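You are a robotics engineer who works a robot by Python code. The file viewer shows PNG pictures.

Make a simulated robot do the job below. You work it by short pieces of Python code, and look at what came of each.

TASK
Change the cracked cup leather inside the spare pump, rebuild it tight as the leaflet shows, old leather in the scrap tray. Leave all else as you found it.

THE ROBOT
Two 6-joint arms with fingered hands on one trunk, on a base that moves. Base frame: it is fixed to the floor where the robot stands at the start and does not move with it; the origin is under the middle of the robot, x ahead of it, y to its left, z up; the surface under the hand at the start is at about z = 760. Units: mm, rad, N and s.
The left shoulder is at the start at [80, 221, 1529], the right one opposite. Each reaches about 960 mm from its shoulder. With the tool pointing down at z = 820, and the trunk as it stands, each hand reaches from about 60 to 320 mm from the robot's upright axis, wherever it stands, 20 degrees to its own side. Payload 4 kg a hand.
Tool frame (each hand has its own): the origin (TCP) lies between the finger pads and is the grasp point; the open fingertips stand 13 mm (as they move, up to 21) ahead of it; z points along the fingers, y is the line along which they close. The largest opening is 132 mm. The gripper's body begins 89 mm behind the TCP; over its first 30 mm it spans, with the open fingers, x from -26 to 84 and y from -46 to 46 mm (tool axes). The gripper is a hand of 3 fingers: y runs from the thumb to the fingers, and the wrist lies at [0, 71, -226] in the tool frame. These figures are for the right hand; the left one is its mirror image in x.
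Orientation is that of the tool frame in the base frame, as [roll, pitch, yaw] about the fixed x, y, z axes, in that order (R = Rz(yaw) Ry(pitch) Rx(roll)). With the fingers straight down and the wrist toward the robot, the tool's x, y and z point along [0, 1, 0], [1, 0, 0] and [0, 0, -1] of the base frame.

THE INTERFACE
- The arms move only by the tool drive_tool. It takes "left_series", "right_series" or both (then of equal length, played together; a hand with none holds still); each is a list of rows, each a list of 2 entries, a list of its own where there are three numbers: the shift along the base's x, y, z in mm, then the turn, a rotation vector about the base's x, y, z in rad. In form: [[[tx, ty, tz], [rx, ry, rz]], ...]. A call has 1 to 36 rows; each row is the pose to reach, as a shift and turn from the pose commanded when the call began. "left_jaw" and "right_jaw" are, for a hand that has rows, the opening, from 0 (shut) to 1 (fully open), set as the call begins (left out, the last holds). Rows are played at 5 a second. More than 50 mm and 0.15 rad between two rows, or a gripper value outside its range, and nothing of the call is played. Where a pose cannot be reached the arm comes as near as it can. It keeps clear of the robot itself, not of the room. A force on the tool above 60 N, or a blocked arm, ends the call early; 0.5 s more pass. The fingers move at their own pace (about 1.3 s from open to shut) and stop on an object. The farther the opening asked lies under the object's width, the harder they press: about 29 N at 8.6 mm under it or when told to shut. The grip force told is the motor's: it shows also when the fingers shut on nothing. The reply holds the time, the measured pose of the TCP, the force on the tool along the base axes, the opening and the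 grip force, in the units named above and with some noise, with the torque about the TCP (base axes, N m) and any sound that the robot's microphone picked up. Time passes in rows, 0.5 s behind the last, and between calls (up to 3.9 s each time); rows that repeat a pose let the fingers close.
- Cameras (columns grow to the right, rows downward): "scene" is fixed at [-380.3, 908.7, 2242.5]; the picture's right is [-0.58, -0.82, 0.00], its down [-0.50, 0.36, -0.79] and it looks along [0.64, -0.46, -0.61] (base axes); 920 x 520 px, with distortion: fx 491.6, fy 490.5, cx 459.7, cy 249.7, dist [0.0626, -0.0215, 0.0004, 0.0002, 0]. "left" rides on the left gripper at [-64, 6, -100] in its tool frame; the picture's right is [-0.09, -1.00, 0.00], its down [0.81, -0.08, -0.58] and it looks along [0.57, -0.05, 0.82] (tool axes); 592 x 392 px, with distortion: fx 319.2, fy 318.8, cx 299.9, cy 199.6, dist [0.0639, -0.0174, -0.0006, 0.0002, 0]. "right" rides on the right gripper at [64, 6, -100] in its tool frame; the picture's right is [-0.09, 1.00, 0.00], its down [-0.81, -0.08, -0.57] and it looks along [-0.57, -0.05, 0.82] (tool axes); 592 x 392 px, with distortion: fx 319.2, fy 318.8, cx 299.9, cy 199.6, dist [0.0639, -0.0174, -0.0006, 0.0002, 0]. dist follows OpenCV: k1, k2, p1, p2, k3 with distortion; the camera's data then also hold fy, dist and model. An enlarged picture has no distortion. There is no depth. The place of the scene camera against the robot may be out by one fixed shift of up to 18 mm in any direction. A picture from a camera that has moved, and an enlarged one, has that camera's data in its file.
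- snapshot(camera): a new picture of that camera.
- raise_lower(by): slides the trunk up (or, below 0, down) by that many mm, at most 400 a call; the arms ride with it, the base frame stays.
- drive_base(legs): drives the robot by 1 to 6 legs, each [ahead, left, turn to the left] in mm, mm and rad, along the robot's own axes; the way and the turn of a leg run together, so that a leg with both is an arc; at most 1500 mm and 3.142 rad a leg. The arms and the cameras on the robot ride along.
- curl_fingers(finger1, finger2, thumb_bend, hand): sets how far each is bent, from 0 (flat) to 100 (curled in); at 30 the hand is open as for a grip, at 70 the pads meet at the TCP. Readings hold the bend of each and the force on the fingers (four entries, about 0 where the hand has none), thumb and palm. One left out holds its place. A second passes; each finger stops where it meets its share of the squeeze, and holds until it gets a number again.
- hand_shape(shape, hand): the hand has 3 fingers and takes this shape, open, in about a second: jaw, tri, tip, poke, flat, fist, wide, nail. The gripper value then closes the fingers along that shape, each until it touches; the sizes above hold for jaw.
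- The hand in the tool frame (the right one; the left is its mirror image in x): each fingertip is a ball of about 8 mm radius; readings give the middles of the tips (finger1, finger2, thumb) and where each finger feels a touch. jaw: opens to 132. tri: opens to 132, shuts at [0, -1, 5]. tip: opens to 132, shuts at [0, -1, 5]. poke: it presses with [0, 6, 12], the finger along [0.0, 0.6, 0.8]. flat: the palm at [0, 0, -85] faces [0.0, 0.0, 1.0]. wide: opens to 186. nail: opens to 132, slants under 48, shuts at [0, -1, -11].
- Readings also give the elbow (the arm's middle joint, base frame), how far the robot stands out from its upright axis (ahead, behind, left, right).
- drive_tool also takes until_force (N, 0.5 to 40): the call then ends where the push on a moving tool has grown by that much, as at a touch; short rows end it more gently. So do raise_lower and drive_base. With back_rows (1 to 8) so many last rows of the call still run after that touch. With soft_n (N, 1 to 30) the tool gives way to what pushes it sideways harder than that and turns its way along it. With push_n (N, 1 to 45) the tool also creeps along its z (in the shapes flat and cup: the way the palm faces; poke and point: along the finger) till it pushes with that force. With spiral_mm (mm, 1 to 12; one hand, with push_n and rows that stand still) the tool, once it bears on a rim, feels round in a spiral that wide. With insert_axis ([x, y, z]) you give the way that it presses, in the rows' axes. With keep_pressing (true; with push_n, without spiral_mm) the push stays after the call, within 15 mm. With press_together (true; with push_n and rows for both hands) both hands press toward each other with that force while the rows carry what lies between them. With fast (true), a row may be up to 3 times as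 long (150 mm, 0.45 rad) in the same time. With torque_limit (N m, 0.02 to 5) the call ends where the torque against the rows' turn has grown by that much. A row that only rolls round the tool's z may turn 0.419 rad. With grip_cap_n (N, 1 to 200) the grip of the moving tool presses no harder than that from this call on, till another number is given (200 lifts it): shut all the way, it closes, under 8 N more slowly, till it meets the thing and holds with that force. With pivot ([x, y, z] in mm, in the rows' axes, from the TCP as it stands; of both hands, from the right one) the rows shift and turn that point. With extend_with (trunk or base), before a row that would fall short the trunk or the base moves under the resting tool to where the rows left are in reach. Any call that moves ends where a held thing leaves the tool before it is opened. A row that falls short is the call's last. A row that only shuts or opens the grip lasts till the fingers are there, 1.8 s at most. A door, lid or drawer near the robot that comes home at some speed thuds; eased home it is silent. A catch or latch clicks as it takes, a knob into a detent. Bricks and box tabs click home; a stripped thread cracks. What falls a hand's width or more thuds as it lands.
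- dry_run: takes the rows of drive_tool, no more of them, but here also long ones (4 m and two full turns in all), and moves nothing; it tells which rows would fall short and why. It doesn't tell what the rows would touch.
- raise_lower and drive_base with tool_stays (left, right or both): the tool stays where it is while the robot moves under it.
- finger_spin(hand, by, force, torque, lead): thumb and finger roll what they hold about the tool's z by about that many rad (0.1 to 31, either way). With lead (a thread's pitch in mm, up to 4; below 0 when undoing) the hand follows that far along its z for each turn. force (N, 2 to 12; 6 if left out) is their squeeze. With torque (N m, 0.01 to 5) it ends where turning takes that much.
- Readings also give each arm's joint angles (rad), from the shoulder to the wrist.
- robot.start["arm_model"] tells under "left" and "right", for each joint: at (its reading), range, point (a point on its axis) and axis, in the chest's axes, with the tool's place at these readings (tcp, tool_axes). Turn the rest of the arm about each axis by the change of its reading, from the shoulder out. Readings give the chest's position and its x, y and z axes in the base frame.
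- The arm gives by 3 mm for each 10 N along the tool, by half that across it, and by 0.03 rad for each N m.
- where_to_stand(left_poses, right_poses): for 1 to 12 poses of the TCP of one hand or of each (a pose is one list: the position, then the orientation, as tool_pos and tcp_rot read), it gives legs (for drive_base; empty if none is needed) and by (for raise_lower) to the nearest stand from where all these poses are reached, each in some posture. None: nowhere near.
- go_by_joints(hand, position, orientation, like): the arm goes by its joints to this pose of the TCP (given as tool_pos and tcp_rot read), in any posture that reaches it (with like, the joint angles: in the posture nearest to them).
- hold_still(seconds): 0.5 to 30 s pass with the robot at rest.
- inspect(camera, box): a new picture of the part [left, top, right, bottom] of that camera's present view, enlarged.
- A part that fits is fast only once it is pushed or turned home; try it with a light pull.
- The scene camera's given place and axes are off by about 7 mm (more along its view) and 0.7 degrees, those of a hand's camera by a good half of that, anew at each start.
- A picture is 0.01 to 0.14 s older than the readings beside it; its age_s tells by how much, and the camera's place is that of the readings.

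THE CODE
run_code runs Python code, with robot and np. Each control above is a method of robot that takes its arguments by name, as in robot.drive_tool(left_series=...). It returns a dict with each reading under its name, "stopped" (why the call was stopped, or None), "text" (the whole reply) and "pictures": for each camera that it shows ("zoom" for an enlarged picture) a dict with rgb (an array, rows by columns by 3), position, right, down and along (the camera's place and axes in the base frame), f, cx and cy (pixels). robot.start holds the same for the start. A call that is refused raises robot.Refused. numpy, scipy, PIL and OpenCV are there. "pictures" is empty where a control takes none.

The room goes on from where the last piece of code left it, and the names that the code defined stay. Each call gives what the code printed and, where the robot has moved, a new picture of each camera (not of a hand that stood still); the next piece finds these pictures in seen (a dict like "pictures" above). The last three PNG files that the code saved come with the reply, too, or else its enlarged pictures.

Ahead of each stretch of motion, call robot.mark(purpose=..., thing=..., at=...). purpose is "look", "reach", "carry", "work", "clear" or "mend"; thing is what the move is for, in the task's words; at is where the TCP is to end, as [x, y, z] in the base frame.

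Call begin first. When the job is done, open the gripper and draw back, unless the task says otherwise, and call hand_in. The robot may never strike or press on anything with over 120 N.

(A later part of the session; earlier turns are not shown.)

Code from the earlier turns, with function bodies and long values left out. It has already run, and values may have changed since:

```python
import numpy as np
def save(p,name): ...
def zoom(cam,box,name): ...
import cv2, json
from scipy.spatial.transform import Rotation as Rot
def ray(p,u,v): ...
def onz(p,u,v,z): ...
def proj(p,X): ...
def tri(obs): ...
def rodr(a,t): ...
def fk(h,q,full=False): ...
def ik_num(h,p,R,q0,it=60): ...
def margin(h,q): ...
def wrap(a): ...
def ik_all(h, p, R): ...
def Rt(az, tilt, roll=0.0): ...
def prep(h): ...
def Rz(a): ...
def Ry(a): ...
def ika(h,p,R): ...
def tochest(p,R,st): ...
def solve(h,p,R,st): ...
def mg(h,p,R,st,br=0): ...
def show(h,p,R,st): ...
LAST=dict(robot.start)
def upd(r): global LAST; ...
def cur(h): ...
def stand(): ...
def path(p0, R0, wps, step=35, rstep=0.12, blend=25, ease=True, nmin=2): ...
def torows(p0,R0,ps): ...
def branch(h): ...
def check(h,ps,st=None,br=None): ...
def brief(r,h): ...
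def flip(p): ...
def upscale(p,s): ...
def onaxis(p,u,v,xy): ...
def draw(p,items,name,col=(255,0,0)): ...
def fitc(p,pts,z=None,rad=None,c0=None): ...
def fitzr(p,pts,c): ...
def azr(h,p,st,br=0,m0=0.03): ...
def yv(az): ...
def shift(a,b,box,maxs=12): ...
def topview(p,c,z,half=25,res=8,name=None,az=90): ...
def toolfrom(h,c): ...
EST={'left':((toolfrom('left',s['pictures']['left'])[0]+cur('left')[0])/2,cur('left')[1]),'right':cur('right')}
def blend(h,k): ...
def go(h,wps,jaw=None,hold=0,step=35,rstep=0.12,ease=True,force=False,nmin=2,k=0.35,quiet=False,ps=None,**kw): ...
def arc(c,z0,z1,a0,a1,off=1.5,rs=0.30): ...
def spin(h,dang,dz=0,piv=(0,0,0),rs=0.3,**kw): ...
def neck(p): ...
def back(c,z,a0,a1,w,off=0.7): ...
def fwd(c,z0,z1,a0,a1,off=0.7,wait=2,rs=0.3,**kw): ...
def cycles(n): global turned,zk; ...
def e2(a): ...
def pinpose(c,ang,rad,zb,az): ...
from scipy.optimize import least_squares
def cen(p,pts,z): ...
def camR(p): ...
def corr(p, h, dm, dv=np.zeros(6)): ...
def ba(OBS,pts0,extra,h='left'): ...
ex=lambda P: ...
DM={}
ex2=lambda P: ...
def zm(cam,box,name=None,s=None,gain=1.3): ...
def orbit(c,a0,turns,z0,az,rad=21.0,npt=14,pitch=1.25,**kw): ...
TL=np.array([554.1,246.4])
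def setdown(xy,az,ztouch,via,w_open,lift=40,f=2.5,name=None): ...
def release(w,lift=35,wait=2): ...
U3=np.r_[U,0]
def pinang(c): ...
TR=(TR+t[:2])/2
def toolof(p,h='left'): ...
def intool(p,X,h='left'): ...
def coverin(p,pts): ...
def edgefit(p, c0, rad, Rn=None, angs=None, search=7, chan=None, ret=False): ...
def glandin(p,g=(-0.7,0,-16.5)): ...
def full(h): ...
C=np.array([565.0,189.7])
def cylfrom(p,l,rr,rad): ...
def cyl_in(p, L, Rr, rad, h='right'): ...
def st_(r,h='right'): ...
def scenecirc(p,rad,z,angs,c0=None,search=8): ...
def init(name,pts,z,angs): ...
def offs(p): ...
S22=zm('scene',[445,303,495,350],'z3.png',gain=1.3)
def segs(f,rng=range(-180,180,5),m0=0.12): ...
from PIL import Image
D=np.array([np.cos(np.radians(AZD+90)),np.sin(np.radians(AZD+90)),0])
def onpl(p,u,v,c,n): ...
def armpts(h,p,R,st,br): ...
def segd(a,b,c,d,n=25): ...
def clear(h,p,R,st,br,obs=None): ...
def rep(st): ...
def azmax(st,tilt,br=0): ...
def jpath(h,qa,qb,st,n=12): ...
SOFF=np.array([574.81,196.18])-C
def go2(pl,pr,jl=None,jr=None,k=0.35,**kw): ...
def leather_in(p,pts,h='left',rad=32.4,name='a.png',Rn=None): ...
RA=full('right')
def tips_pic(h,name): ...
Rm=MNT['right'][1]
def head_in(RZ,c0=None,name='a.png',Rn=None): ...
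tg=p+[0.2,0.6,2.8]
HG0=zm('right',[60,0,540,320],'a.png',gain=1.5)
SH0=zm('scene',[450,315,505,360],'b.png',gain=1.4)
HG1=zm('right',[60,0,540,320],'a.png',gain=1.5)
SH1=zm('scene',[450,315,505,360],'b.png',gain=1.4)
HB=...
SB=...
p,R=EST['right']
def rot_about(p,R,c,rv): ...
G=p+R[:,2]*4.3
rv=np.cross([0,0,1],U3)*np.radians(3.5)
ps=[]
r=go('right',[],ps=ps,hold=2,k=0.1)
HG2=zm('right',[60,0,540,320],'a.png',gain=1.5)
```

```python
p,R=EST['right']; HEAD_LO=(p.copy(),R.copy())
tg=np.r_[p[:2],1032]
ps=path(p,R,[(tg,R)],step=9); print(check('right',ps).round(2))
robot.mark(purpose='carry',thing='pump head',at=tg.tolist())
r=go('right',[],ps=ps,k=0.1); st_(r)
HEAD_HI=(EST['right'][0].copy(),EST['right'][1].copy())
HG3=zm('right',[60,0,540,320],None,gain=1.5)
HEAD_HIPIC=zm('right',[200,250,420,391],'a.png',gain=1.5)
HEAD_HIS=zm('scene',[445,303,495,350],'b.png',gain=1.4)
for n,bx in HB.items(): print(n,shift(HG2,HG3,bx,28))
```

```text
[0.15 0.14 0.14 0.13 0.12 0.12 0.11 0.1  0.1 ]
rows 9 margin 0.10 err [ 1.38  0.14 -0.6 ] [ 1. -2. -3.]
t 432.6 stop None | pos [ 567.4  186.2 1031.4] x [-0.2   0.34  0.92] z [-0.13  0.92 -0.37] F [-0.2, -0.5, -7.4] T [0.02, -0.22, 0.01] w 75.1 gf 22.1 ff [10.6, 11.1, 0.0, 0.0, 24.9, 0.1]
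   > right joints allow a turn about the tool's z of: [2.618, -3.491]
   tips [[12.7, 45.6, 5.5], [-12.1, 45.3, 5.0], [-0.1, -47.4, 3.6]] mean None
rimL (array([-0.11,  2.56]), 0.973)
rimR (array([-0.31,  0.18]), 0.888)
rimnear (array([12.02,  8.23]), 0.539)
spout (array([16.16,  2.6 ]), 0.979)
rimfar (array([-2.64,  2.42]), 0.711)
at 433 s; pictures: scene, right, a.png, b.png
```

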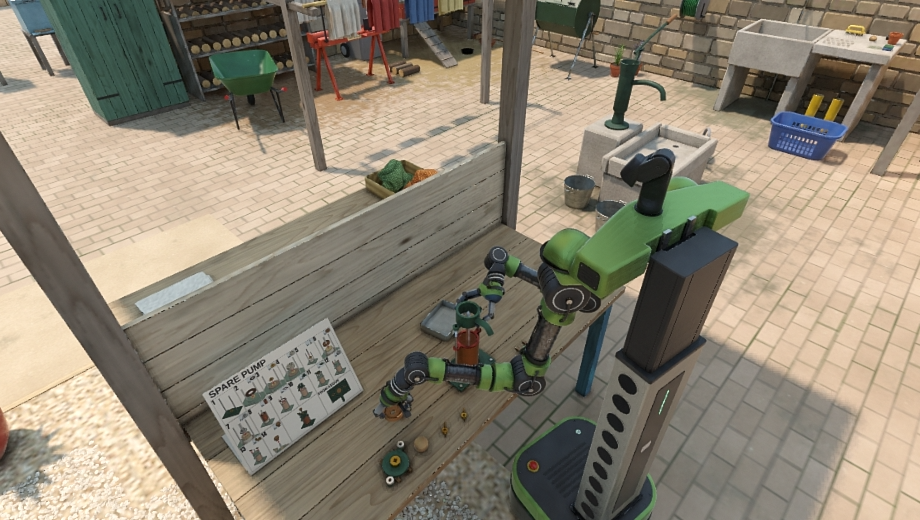

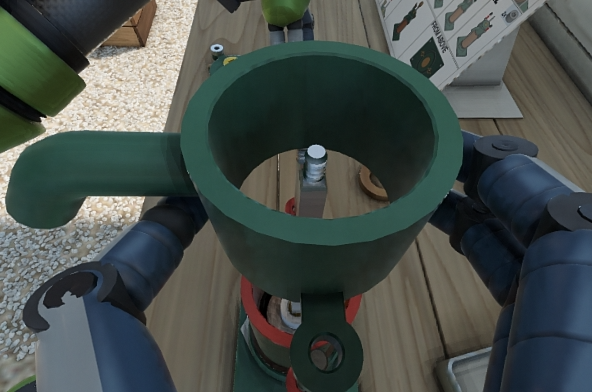

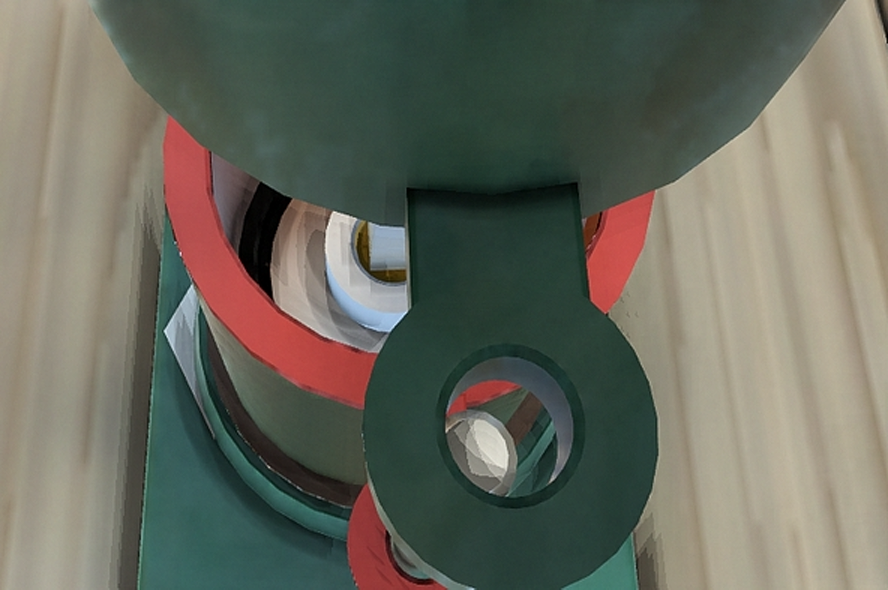

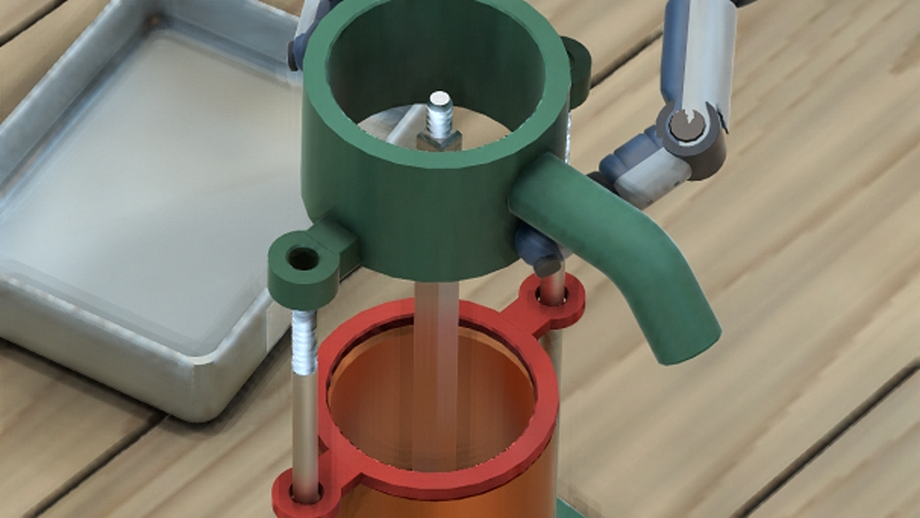

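```python
RAc=corr(RA,'right',DM['right'])
print('bar ends',[onz(RAc,u,v,770).round(0) for u,v in [(183,338),(205,380)]])
HR=np.array([483,-44.])
p,R=EST['right']
def yaw(R,deg): return Rz(np.radians(deg))@R
HOFF=R.T@(np.r_[567,189.7,0]-np.r_[p[:2],0]); print('axis offset in tool',HOFF)
R60=yaw(R,-38); tg=np.r_[HR,850]-R60@HOFF
ps=path(p,R,[(np.r_[p[:2],1084],yaw(R,-4),14),((545,95,1088),yaw(R,-18),26),((500,-15,1040),yaw(R,-33),28),(tg,R60,26)],rstep=0.07)
print(check('right',ps).round(2))
robot.mark(purpose='carry',thing='pump head',at=tg.tolist())
r=go('right',[],ps=ps,k=0.3); st_(r)
HG4=zm('right',[60,0,540,320],None,gain=1.5)
for n,bx in HB.items(): print(n,shift(HG3,HG4,bx,28))
RC=full('right'); save(RC,'a.png')
```

```text
bar ends [array([534., -18., 770.]), array([542., -61., 770.])]
axis offset in tool [1.07 1.52 3.23]
[0.1  0.11 0.12 0.12 0.14 0.16 0.18 0.2  0.23 0.25 0.28 0.24 0.21 0.25 0.3  0.35 0.4  0.46 0.53 0.58 0.6 ]
rows 21 margin 0.10 err [-0.4  -0.86  1.  ] [-8. -1.  1.]
t 437.2 stop None | pos [479.7 -47.2 851. ] x [0.06 0.4  0.92] z [ 0.46  0.8  -0.37] F [-0.4, -1.0, -8.2] T [-0.09, -0.21, -0.04] w 75.0 gf 22.2 ff [10.9, 11.1, 0.0, 0.0, 26.8, 0.0]
   > right joints allow a turn about the tool's z of: [1.92, -4.014]
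   tips [[12.7, 45.6, 5.5], [-12.1, 45.3, 5.0], [-0.1, -47.4, 3.6]] mean None
rimL (array([0.8 , 2.15]), 0.967)
rimR (array([-0.11,  0.72]), 0.915)
rimnear (array([2.98, 4.75]), 0.512)
spout (array([28,  4]), -1)
rimfar (array([18.3 , 24.04]), 0.688)
at 437 s; pictures: scene, right, a.png
```

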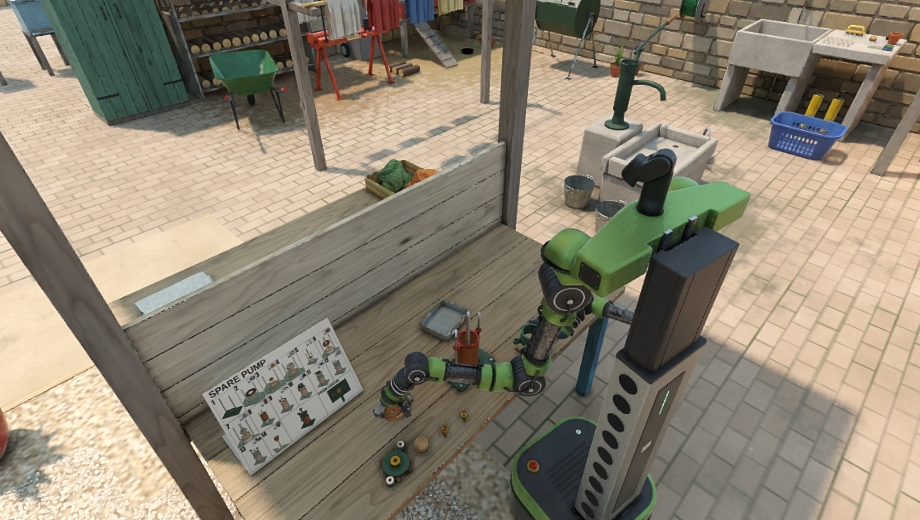

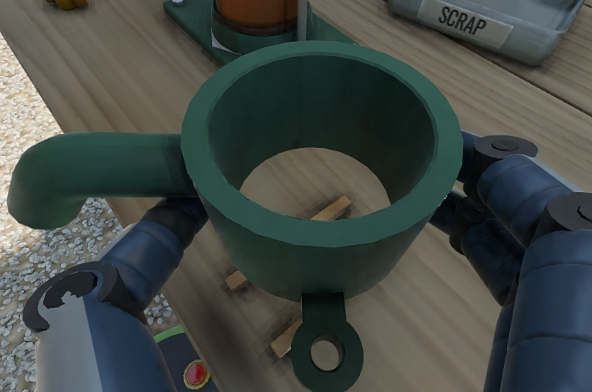

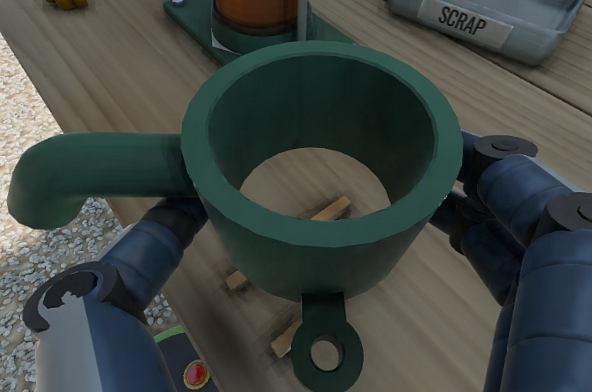

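```python
t,Rr=toolof(RC,'right'); dd=EST['right'][0]-t
pts=[onz(RC,u,v,770)+dd for u,v in [(347,199),(229,282),(274,349)]]; print(np.round(pts,1))
b=pts[0]-pts[1]; print('len',np.linalg.norm(b),'az',np.degrees(np.arctan2(b[1],b[0])),'gap',np.linalg.norm(pts[1]-pts[2]))
HRc=(pts[0]+pts[2])/2; print('centre',HRc)
p,R=EST['right']; print('head axis',p+R@HOFF)
# tilt of the head in the hand, from rim and ear
RZ=zm('right',[100,20,500,391],None,gain=1.5)
def head_fit(RZ,x0=None,name='a.png'):
    t,R=toolof(RZ,'right'); im=cv2.GaussianBlur(RZ['rgb'].astype(np.float32),(0,0),1.0)
    # head frame in the tool frame: columns = (toward fingers, ahead, up); origin = rim centre
    B0=HEAD_LO[1].T@np.stack([-D,U3,[0,0,1.]],1)
    def circ(c,rad,angs):
        a=np.radians(angs); return np.array(c)+rad*np.stack([np.cos(a),np.sin(a),0*a],1), np.stack([-np.sin(a),np.cos(a),0*a],1)
    feats=[circ((0,0,0),40.8,np.r_[-20:200:5,215:325:5]),circ((0,0,0),33.6,np.r_[200:340:5]),circ((0,-58,-38.5),10.9,np.r_[-200:-130:8,-50:25:8]),circ((0,0,-51.5),33.6,np.r_[35:145:5])]
    P=np.concatenate([f[0] for f in feats]);T=np.concatenate([f[1] for f in feats])
    def W(x,P): return t+(x[:3]+P@(Rot.from_rotvec(x[3:]).as_matrix()@B0).T)@R.T
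    x=np.array(x0,float)
    for search in (9,6,4,3):
        uv=proj(RZ,W(x,P)); tt=proj(RZ,W(x,P+T*0.3))-uv; tt/=np.linalg.norm(tt,axis=1)[:,None]; n=np.stack([tt[:,1],-tt[:,0]],1)
        s=np.arange(-search,search+.01,0.25); G=uv[:,None,:]+n[:,None,:]*s[None,:,None]
        v=cv2.remap(im,G[...,0].astype(np.float32),G[...,1].astype(np.float32),cv2.INTER_LINEAR,borderMode=cv2.BORDER_REPLICATE)
        g=np.linalg.norm(v[:,4:]-v[:,:-4],axis=2); q=uv+n*s[2:-2][g.argmax(1)][:,None]
        sol=least_squares(lambda x:np.sum((proj(RZ,W(x,P))-q)*n,1),x,loss='cauchy',f_scale=0.8,x_scale=[1,1,1,.02,.02,.02]); x=sol.x
    if name:
        o=np.ascontiguousarray(RZ['rgb']).copy()
        for u,v in proj(RZ,W(x,P)): cv2.circle(o,(int(round(u)),int(round(v))),1,(255,0,0),-1)
        Image.fromarray(o).save(name)
    return x,Rot.from_rotvec(x[3:]).as_matrix()@B0,np.median(np.abs(sol.fun)).round(2)
XH,BH,e=head_fit(RZ,[32.5,4.5,-8.5,0,0,0]); print(XH[:3],XH[3:]*1000,e,'up in world',(R@BH)[:,2]*1000)
```

```text
[[532.2 -17.3 769.3]
 [440.2 -34.  769.3]
 [447.4 -77.2 769.3]]
len 93.55178047996039 az 10.288565329720937 gap 43.81834705398101
centre [489.82 -47.21 769.31]
head axis [482.88 -44.26 850.3 ]
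[31.44  4.26 -8.7 ] [ -5.89  23.44 -39.69] 0.5 up in world [-45.34   0.33 998.97]
at 437 s; pictures: a.png
```

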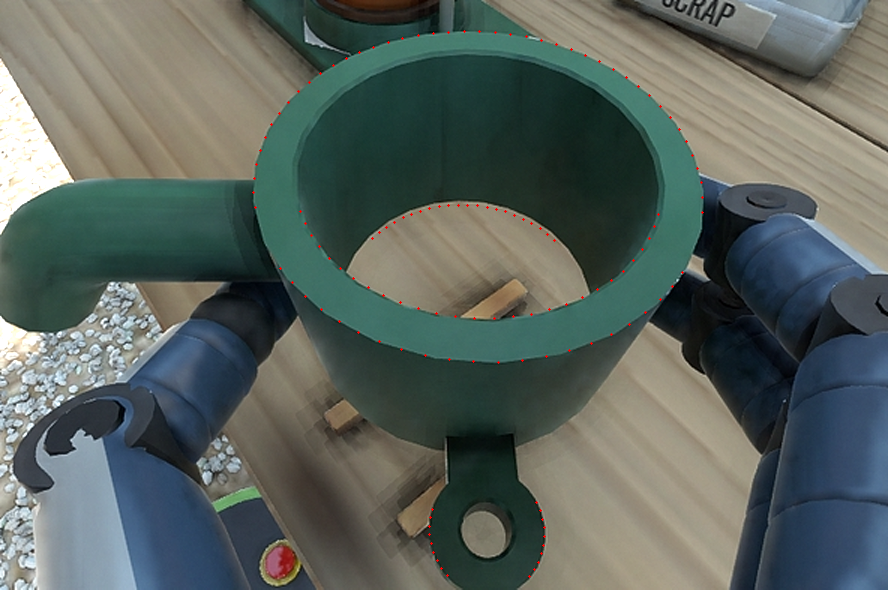

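```python
p,R=EST['right']
R2=Rot.from_rotvec([0,0.033,0]).as_matrix()@R
bot=XH[:3]+BH@np.array([0,0,-51.5]); print('bottom centre in tool',bot,p+R@bot)
tg=np.array([490.5,-49.5,770])-R2@bot; print(tg)
robot.mark(purpose='carry',thing='pump head',at=tg.tolist())
r=go('right',[(tg+[0,0,22],R2,10),(tg+[0,0,6],R2,5),(tg+[0,0,-6],R2,2)],until_force=5); st_(r)
RC=full('right'); save(RC,'a.png')
```

```text
bottom centre in tool [-15.71  -0.62  11.41] [483.83 -43.26 831.55]
[487.27 -52.84 788.87]
rows 15 margin 0.58 err [-0.97  0.74  3.03] [ 2. -2. -0.]
t 441.5 stop stopped in row 15 (right hand): the force on the tool changed by as much as was asked; the commanded pose now lies on the row's line, as far along as the tool got | pos [486.3 -52.1 785.9] x [0.09 0.39 0.92] z [ 0.45  0.81 -0.38] F [-1.8, 0.0, -5.2] T [-0.13, -0.2, 0.02] w 75.0 gf 22.0 ff [10.6, 11.2, 0.0, 0.0, 27.1, 0.0]
   > right joints allow a turn about the tool's z of: [1.92, -3.84]
   > stopped in row 15 (right hand): the force on the tool changed by as much as was asked; the commanded pose now lies on the row's line, as far along as the tool got
   tips [[12.7, 45.6, 5.5], [-12.1, 45.3, 5.0], [-0.1, -47.4, 3.6]] mean None
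at 442 s; pictures: scene, right, a.png
```

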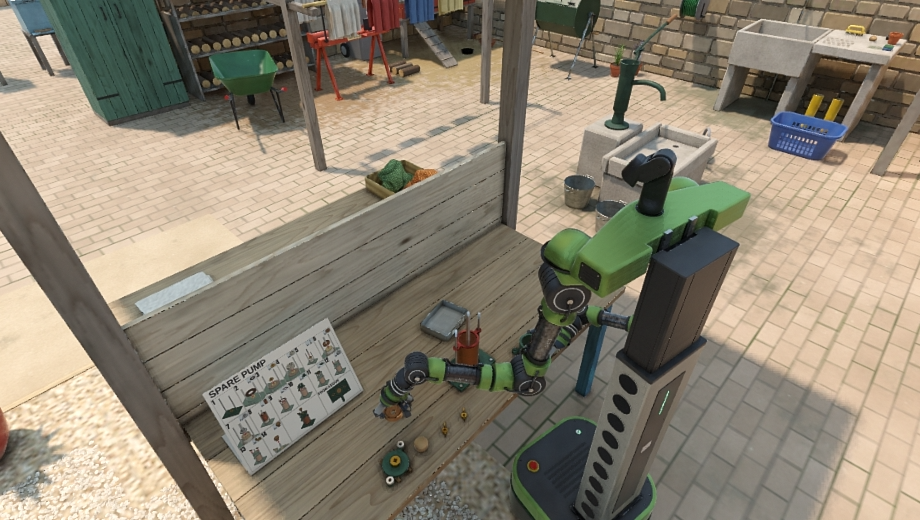

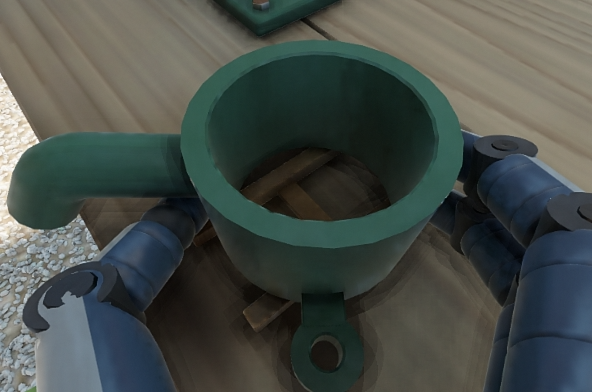

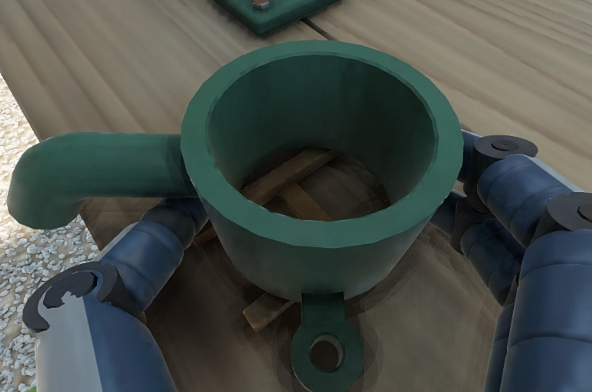

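```python
p,R=EST['right']
robot.mark(purpose='carry',thing='pump head',at=(p+[0,0,-1.5]).tolist())
r=go('right',[],ps=[(p+[0,0,-0.8],R),(p+[0,0,-1.5],R)],hold=1,k=0.3); st_(r)
robot.mark(purpose='clear',thing='pump head',at=EST['right'][0].tolist())
r=go('right',[],hold=4,jaw=96/132,k=0.3); st_(r)
HEAD_AT=(EST['right'][0].copy(),EST['right'][1].copy())
RZ=zm('right',[100,20,500,391],None,gain=1.5); HEAD_ATPIC=RZ
XH2,BH2,e=head_fit(RZ,XH); print(XH2[:3],XH2[3:]*1000,e,'up in world',(R@BH2)[:,2]*1000, 'bottom',HEAD_AT[0]+R@(XH2[:3]+BH2@[0,0,-51.5]))
```

```text
rows 3 margin 0.61 err [ 0.1 -0.3  1.5] [ 2. -1. -1.]
t 442.2 stop None | pos [486.4 -52.4 785.9] x [0.09 0.39 0.92] z [ 0.45  0.81 -0.38] F [0.3, 1.0, -3.4] T [-0.08, -0.16, 0.02] w 75.0 gf 22.4 ff [10.8, 11.1, 0.0, 0.1, 26.5, 0.1]
   > right joints allow a turn about the tool's z of: [1.92, -3.84]
   tips [[12.7, 45.6, 5.5], [-12.1, 45.3, 5.0], [-0.1, -47.4, 3.6]] mean None
rows 4 margin 0.61 err [ 0.27 -0.81  1.75] [-2.  2.  2.]
t 444.9 stop None | pos [486.6 -53.  786.6] x [0.09 0.39 0.92] z [ 0.45  0.81 -0.39] F [0.1, -0.7, -0.3] T [-0.01, -0.02, 0.0] w 95.8 gf 0.0 ff [0.1, 0.1, 0.0, 0.0, 0.4, 0.0]
   > right joints allow a turn about the tool's z of: [1.92, -3.84]
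   tips [[12.1, 55.1, 6.1], [-11.1, 56.0, 5.3], [-0.2, -58.2, 4.6]] mean [0.01, -0.41, -2.18]
[31.88  4.39 -9.11] [-10.98  24.61 -37.25] 0.59 up in world [-14.98  -3.24 999.88] bottom [489.67 -49.19 767.09]
at 445 s; pictures: scene, right, a.png
```

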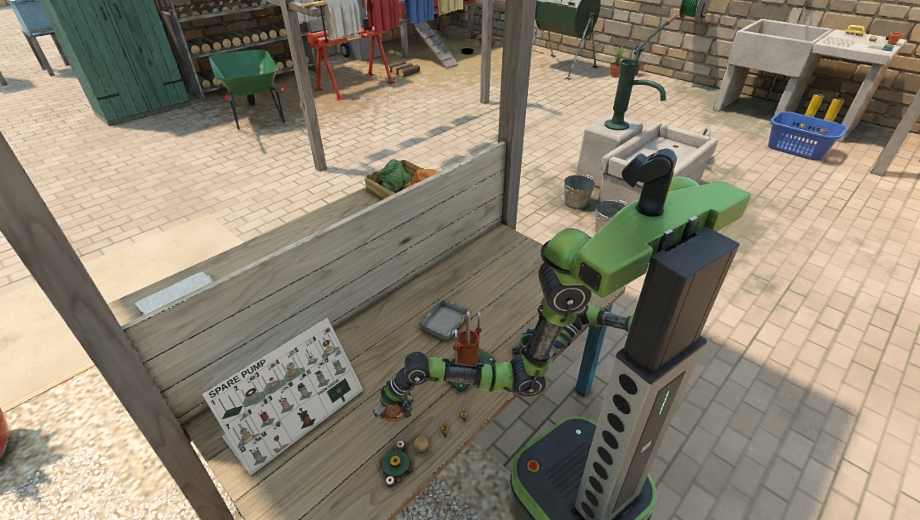

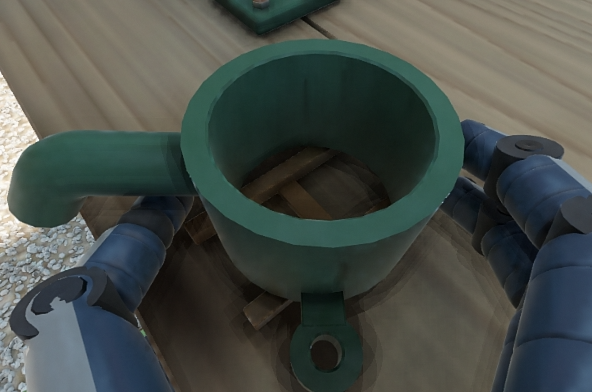

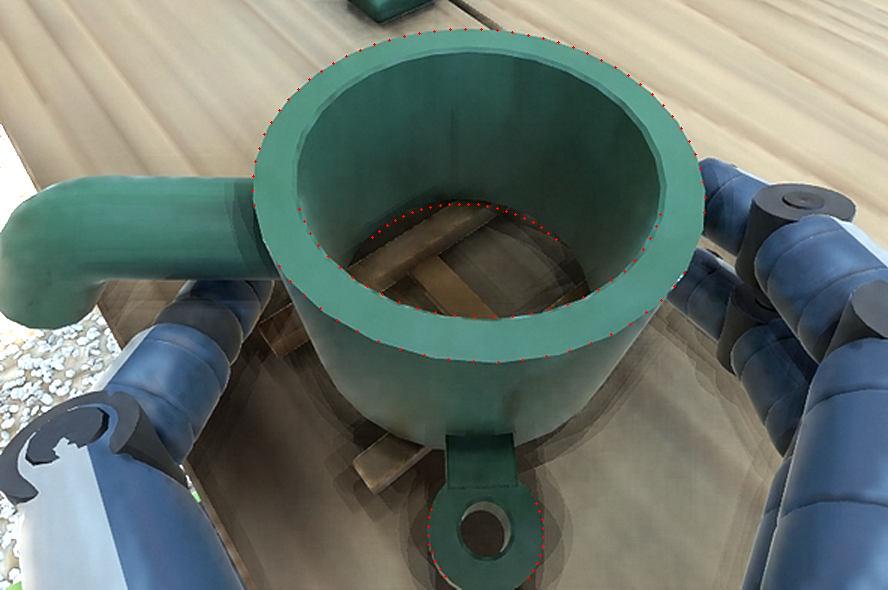

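```python
p,R=EST['right']; d60=np.array([np.cos(np.radians(60)),np.sin(np.radians(60)),0])
RP0=Rt(100.8,88,0)
GP=np.r_[566,189.5,1017]-RP0[:,2]*3.7
pre=GP-U3*42+[0,0,18]; Rpre=Rt(97,88,0)
ps=path(p,R,[(p-d60*28+[0,0,0.5],R,10),(p-d60*62+[0,0,22],R,18),(p-d60*62+[10,10,110],Rt(62,74,-5),32),((560,50,1035),Rt(84,86,0),34),(pre,Rpre,22)])
print(len(ps),check('right',ps).round(2),[mg('right',GP+[0,0,z],RP0,stand(),0).round(2) for z in (0,60,125)])
robot.mark(purpose='reach',thing='piston rod',at=pre.tolist())
r=go('right',[],ps=ps[:8],k=0.0,quiet=True) if False else None
r=go('right',[],ps=ps,k=0.4); st_(r)
RD=full('right'); save(RD,'a.png')
a=zm('scene',[440,295,520,360],'b.png',gain=1.3)
```

```text
20 [0.59 0.56 0.53 0.49 0.42 0.37 0.34 0.31 0.3  0.3  0.29 0.28 0.26 0.25 0.23 0.22 0.21 0.2  0.18 0.17] [np.float64(0.17), np.float64(0.17), np.float64(0.18)]
rows 20 margin 0.17 err [ 0.54 -0.21 -1.03] [3. 1. 2.]
t 449.4 stop None | pos [ 575.1  144.4 1034.1] x [-0.    0.03  1.  ] z [-0.12  0.99 -0.03] F [0.6, 0.0, 0.4] T [0.01, -0.01, -0.03] w 94.3 gf 0.1 ff [0.1, 0.0, 0.0, 0.0, 0.0, 0.1]
   > right joints allow a turn about the tool's z of: [2.618, -3.142]
   tips [[12.1, 55.1, 6.1], [-11.1, 56.0, 5.3], [0.0, -56.7, 4.4]] mean None
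at 449 s; pictures: scene, right, a.png, b.png
```

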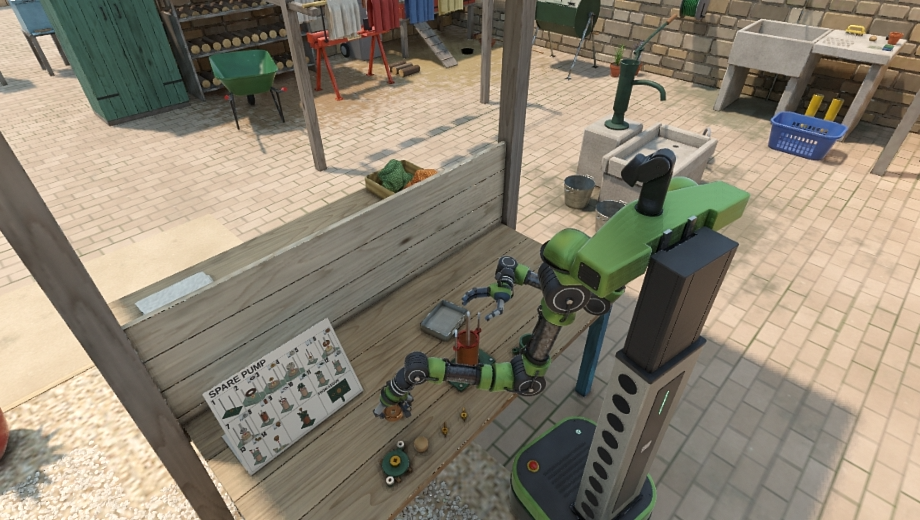

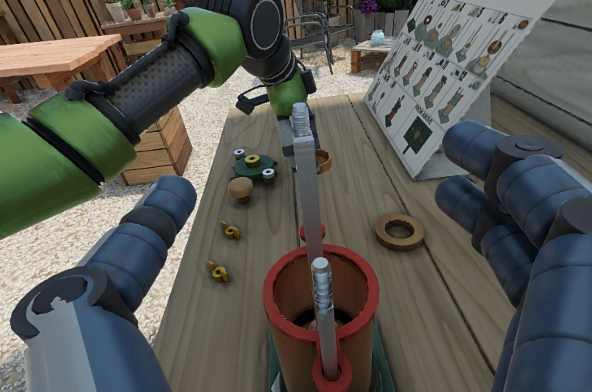

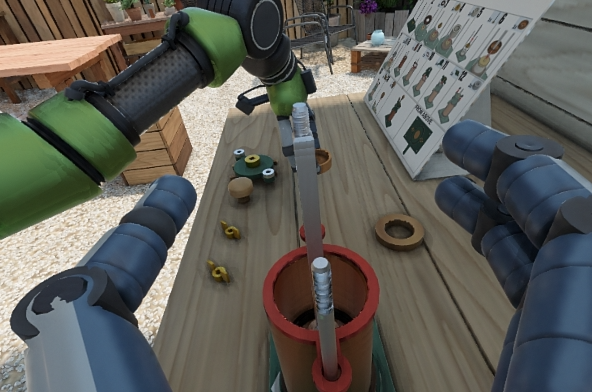

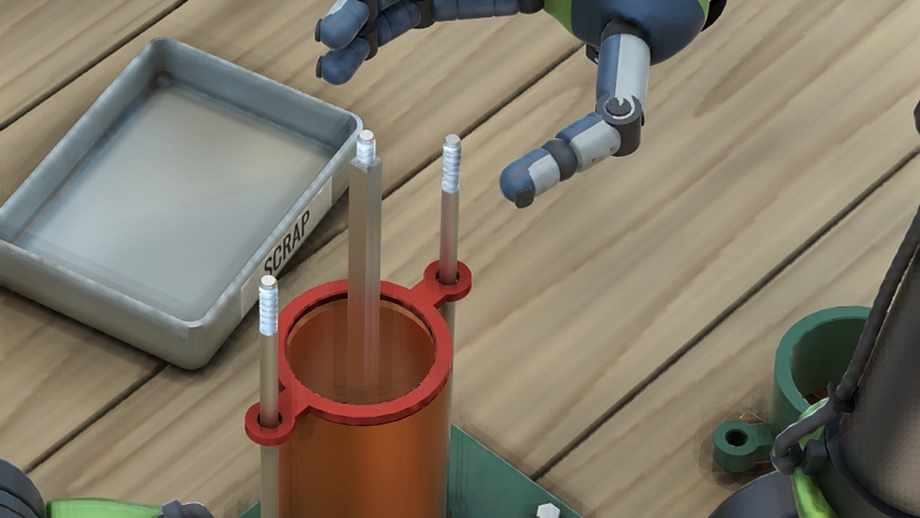

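```python
RZ=zm('right',[240,85,400,300],'a.png',gain=1.3)
SZ=zm('scene',[445,303,495,350],'b.png',gain=1.4)
print(shift(S22,SZ,(415,88,457,160)))
print(proj(RZ,[np.r_[TR,1006.5],np.r_[TL,1006.5],np.r_[C,1051],np.r_[C,1037],np.r_[C,916]]).round(0))
```

```text
(array([ 2.79, -2.21]), 0.945)
[[437. 512.]
 [385. 155.]
 [382.  70.]
 [390. 146.]
 [433. 569.]]
at 449 s; pictures: a.png, b.png
```

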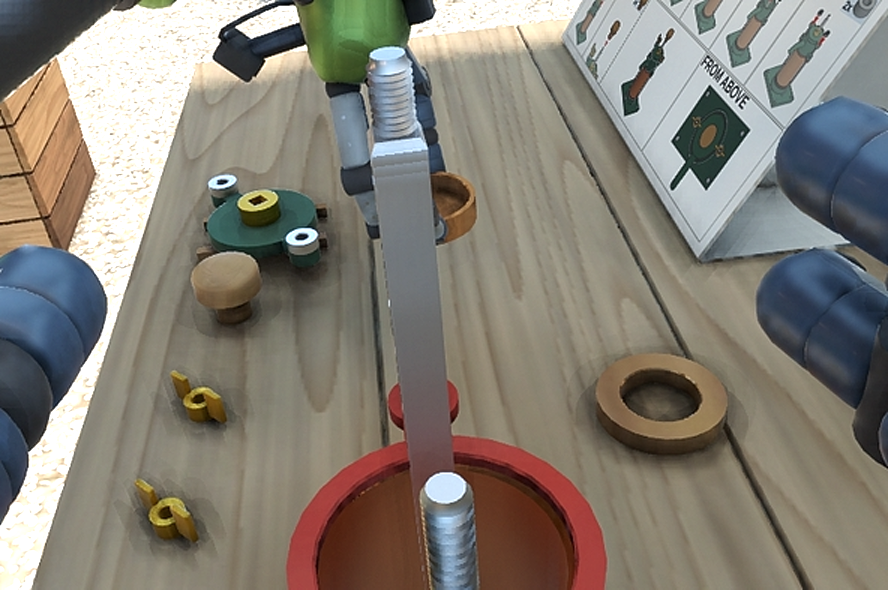

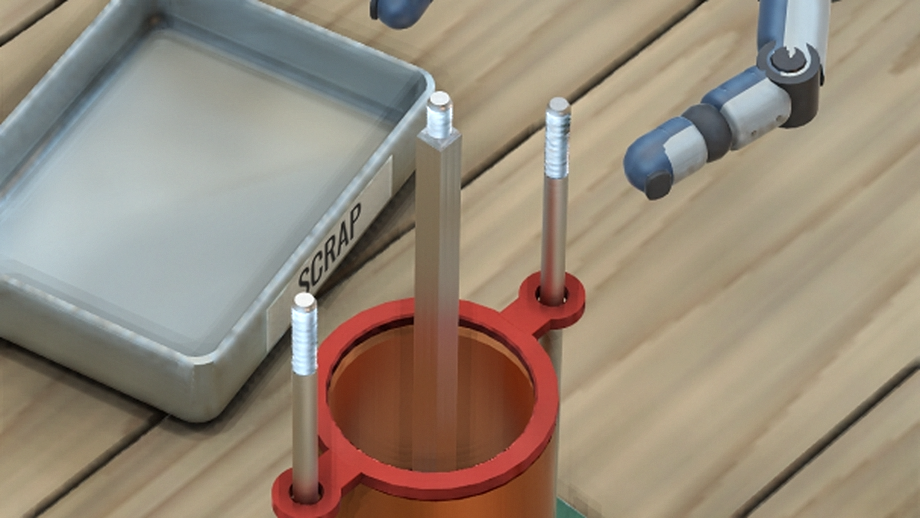

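```python
def scene_tips(h,box,name,extra=(),so=None,gain=1.5,ret=False):
    S=zm('scene',box,None,gain=gain); im=cv2.resize(np.ascontiguousarray(S['rgb']),None,fx=1.5,fy=1.5,interpolation=cv2.INTER_CUBIC); p,R=EST[h]
    so=np.r_[SOFF,0] if so is None else so
    n=np.array(S['along']);a=np.cross(n,[0,0,1.]); a/=np.linalg.norm(a); b=np.cross(n,a)
    for X,rr in [(p+R@np.array(tp),8) for tp in LAST[h+'_fingertips']]+list(extra):
        for q in proj(S,[X+so+rr*(np.cos(s)*a+np.sin(s)*b) for s in np.linspace(0,6.28,30)]): cv2.circle(im,(int(round(q[0]*1.5+.25)),int(round(q[1]*1.5+.25))),1,(255,0,0),-1)
    Image.fromarray(im).save(name); return S
S=scene_tips('right',[455,295,500,335],'a.png',[(np.r_[TR,1006.5],3),(np.r_[C,1051],3),(np.r_[TL,1006.5],3)])
print(EST['right'][0],toolof(RZ,'right')[0],toolof(RD,'right')[0])
```

```text
[ 574.78  144.53 1034.72] [ 575.04  146.11 1035.76] [ 575.04  146.11 1035.76]
at 449 s; pictures: a.png
```

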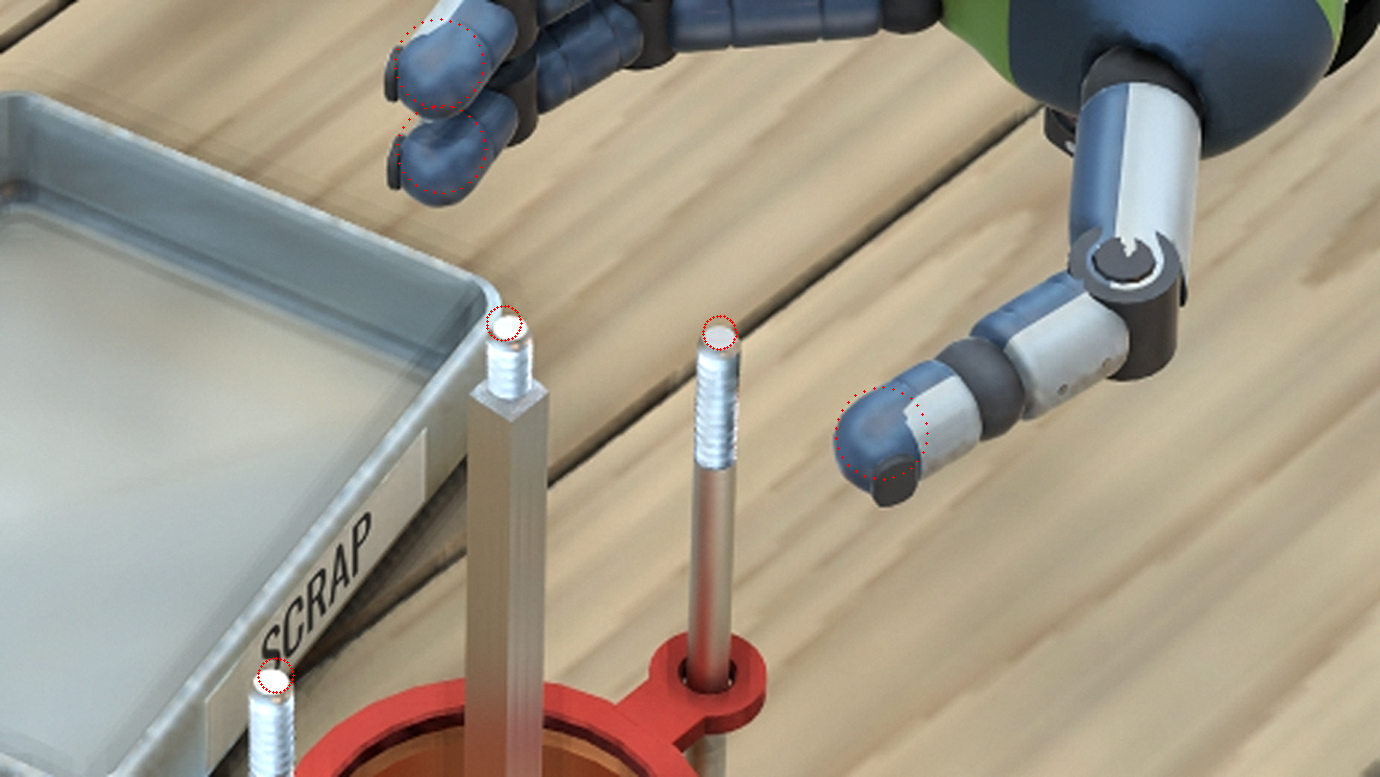

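```python
DM_HEAD=DM['right'].copy(); DM['right']=np.r_[Rm@np.array([-4.4,-1.8,-2.5]),0,0,0]
GP=np.r_[565.8,188.9,1017]-RP0[:,2]*3.7-RP0[:,1]*(-1.0)
robot.mark(purpose='reach',thing='piston rod',at=GP.tolist())
r=go('right',[(GP-U3*12+[0,0,3],RP0,14),(GP,RP0,8)],jaw=34/132,k=0.3,quiet=True)
r=go('right',[],hold=10,jaw=0,grip_cap_n=200,k=0.1); st_(r); print(r.get('right_touch'),LAST['left_gripper_force'])
PIS_OFF=(EST['right'][0].copy(),EST['right'][1].copy())
RD=full('right'); save(RD,'a.png')
SZ2=zm('scene',[445,303,495,350],'b.png',gain=1.4); print(shift(SZ,SZ2,(420,88,457,125)))
```

```text
rows 10 margin 0.17 err [ 1.43  0.2  -0.96] [ 1.  3. -1.]
t 454.1 stop None | pos [ 569.6  185.7 1015.8] x [-0.    0.03  1.  ] z [-0.19  0.98 -0.03] F [0.7, 0.2, 0.5] T [0.03, 0.02, -0.04] w 5.3 gf 28.9 ff [14.7, 13.5, 0.0, 0.1, 28.4, 0.0]
   > right joints allow a turn about the tool's z of: [2.618, -3.142]
   tips [[11.5, 6.6, 4.4], [-11.6, 7.6, 5.3], [-0.2, -13.4, 2.8]] mean [-0.11, 0.41, -0.09]
[[11.0, 1.8, 4.6], [-12.1, 2.1, 5.5], [-0.6, -7.5, 3.0]] 3.8
(array([ 1. , -0.4]), 0.755)
at 454 s; pictures: scene, right, a.png, b.png
```

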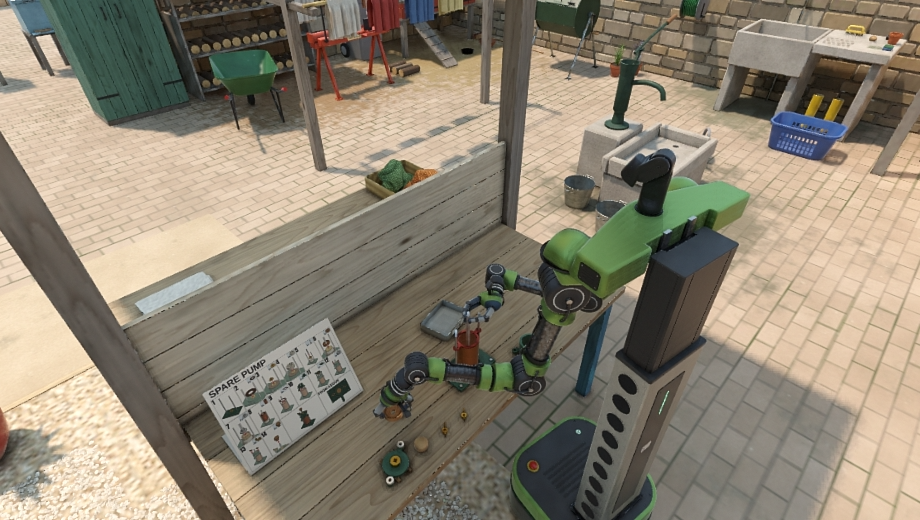

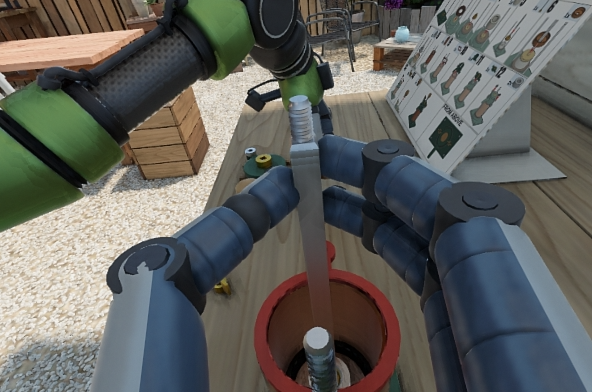

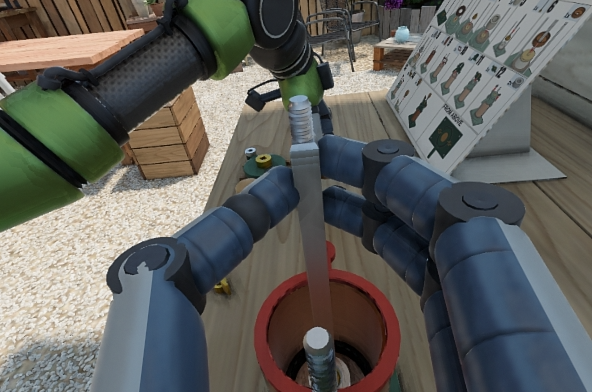

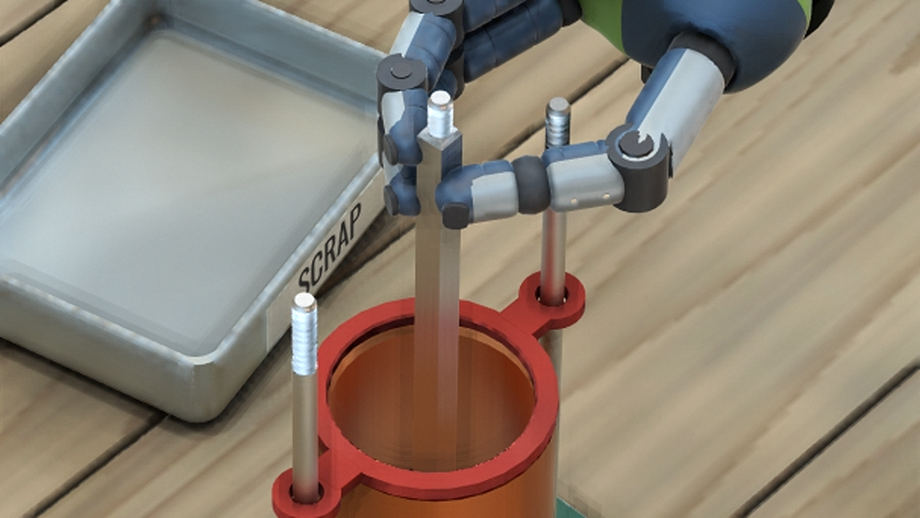

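```python
p,R=EST['right']
robot.mark(purpose='carry',thing='piston rod',at=(p+[0,0,63]).tolist())
r=go('right',[(p+[0,0,10],R,4),(p+[0,0,63],R,9)],k=0.1); st_(r)
PZ=zm('right',[245,285,415,391],'a.png',gain=1.8)
SZ3=zm('scene',[452,322,484,352],'b.png',gain=1.6)
```

```text
rows 10 margin 0.17 err [ 0.58  1.28 -0.46] [-1.  2. -0.]
t 456.6 stop None | pos [ 568.9  186.8 1079.2] x [-0.    0.03  1.  ] z [-0.19  0.98 -0.03] F [0.1, -0.3, -6.1] T [0.03, -0.02, 0.04] w 5.9 gf 29.0 ff [14.9, 13.9, 0.0, 0.0, 28.7, 0.0]
   > right joints allow a turn about the tool's z of: [2.443, -3.316]
   tips [[11.5, 6.6, 4.4], [-11.6, 7.6, 5.3], [-0.2, -13.4, 2.8]] mean None
at 457 s; pictures: scene, right, a.png, b.png
```

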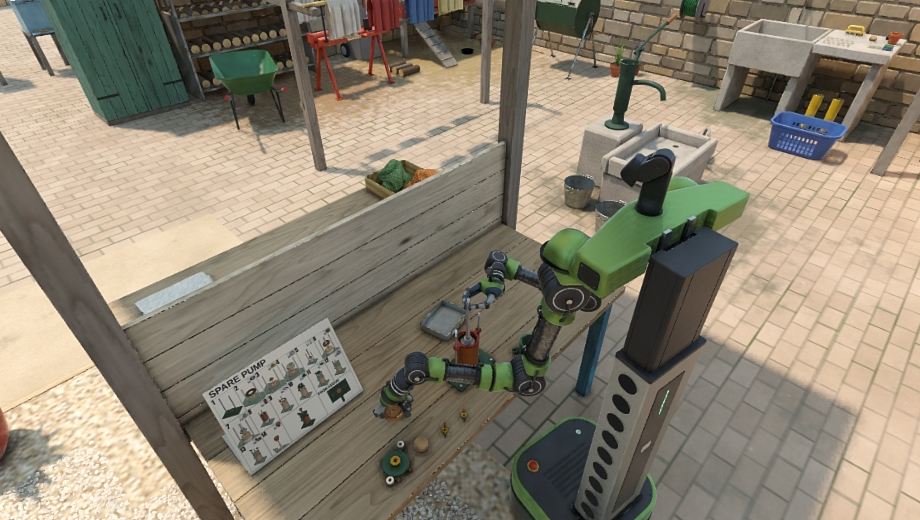

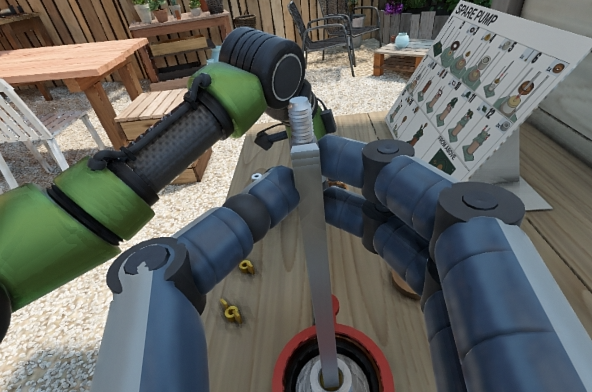

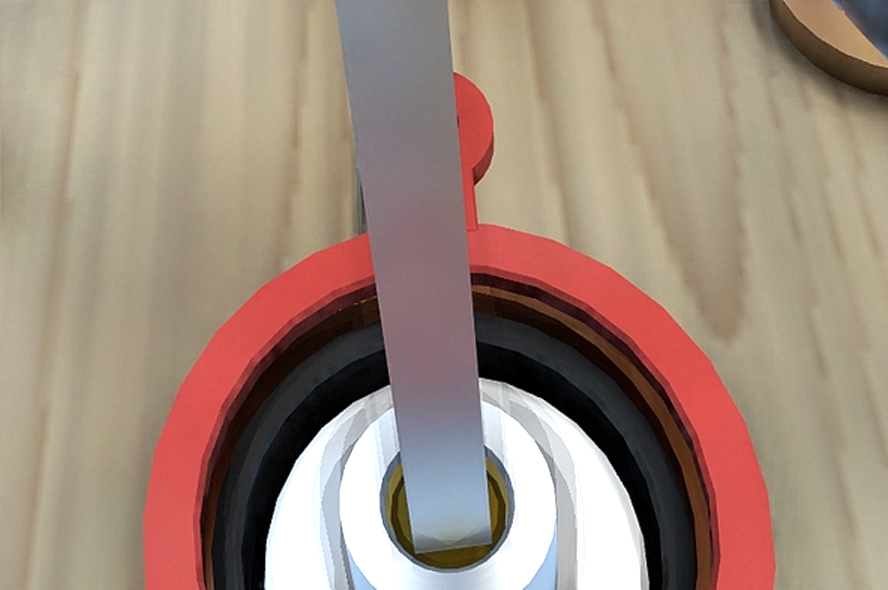

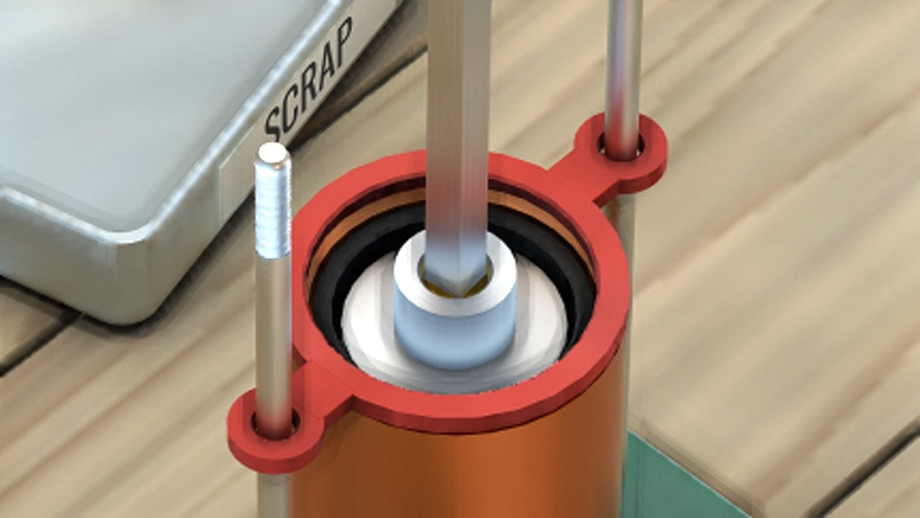

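```python
p,R=EST['right']
robot.mark(purpose='carry',thing='piston rod',at=(p+[0.7,0.7,58]).tolist())
r=go('right',[(p+[0.7,0.7,3],R,3),(p+[0.7,0.7,52],R,5)],k=0.1,until_force=2.8); st_(r)
PIS_HI=(EST['right'][0].copy(),EST['right'][1].copy())
PIS_HIPIC=zm('right',[245,285,415,391],'a.png',gain=1.8)
PIS_HIS=zm('scene',[452,316,484,348],'b.png',gain=1.6)
```

```text
rows 12 margin 0.17 err [0.43 0.95 0.18] [-0.  2. -0.]
t 459.5 stop None | pos [ 569.5  187.3 1131.8] x [-0.    0.03  1.  ] z [-0.19  0.98 -0.03] F [-0.4, 0.8, -6.1] T [-0.02, -0.03, -0.03] w 5.9 gf 29.6 ff [14.8, 14.2, 0.0, 0.1, 29.0, 0.1]
   > right joints allow a turn about the tool's z of: [2.443, -3.491]
   tips [[11.5, 6.6, 4.4], [-11.6, 7.6, 5.3], [-0.2, -13.4, 2.8]] mean None
at 460 s; pictures: scene, right, a.png, b.png
```

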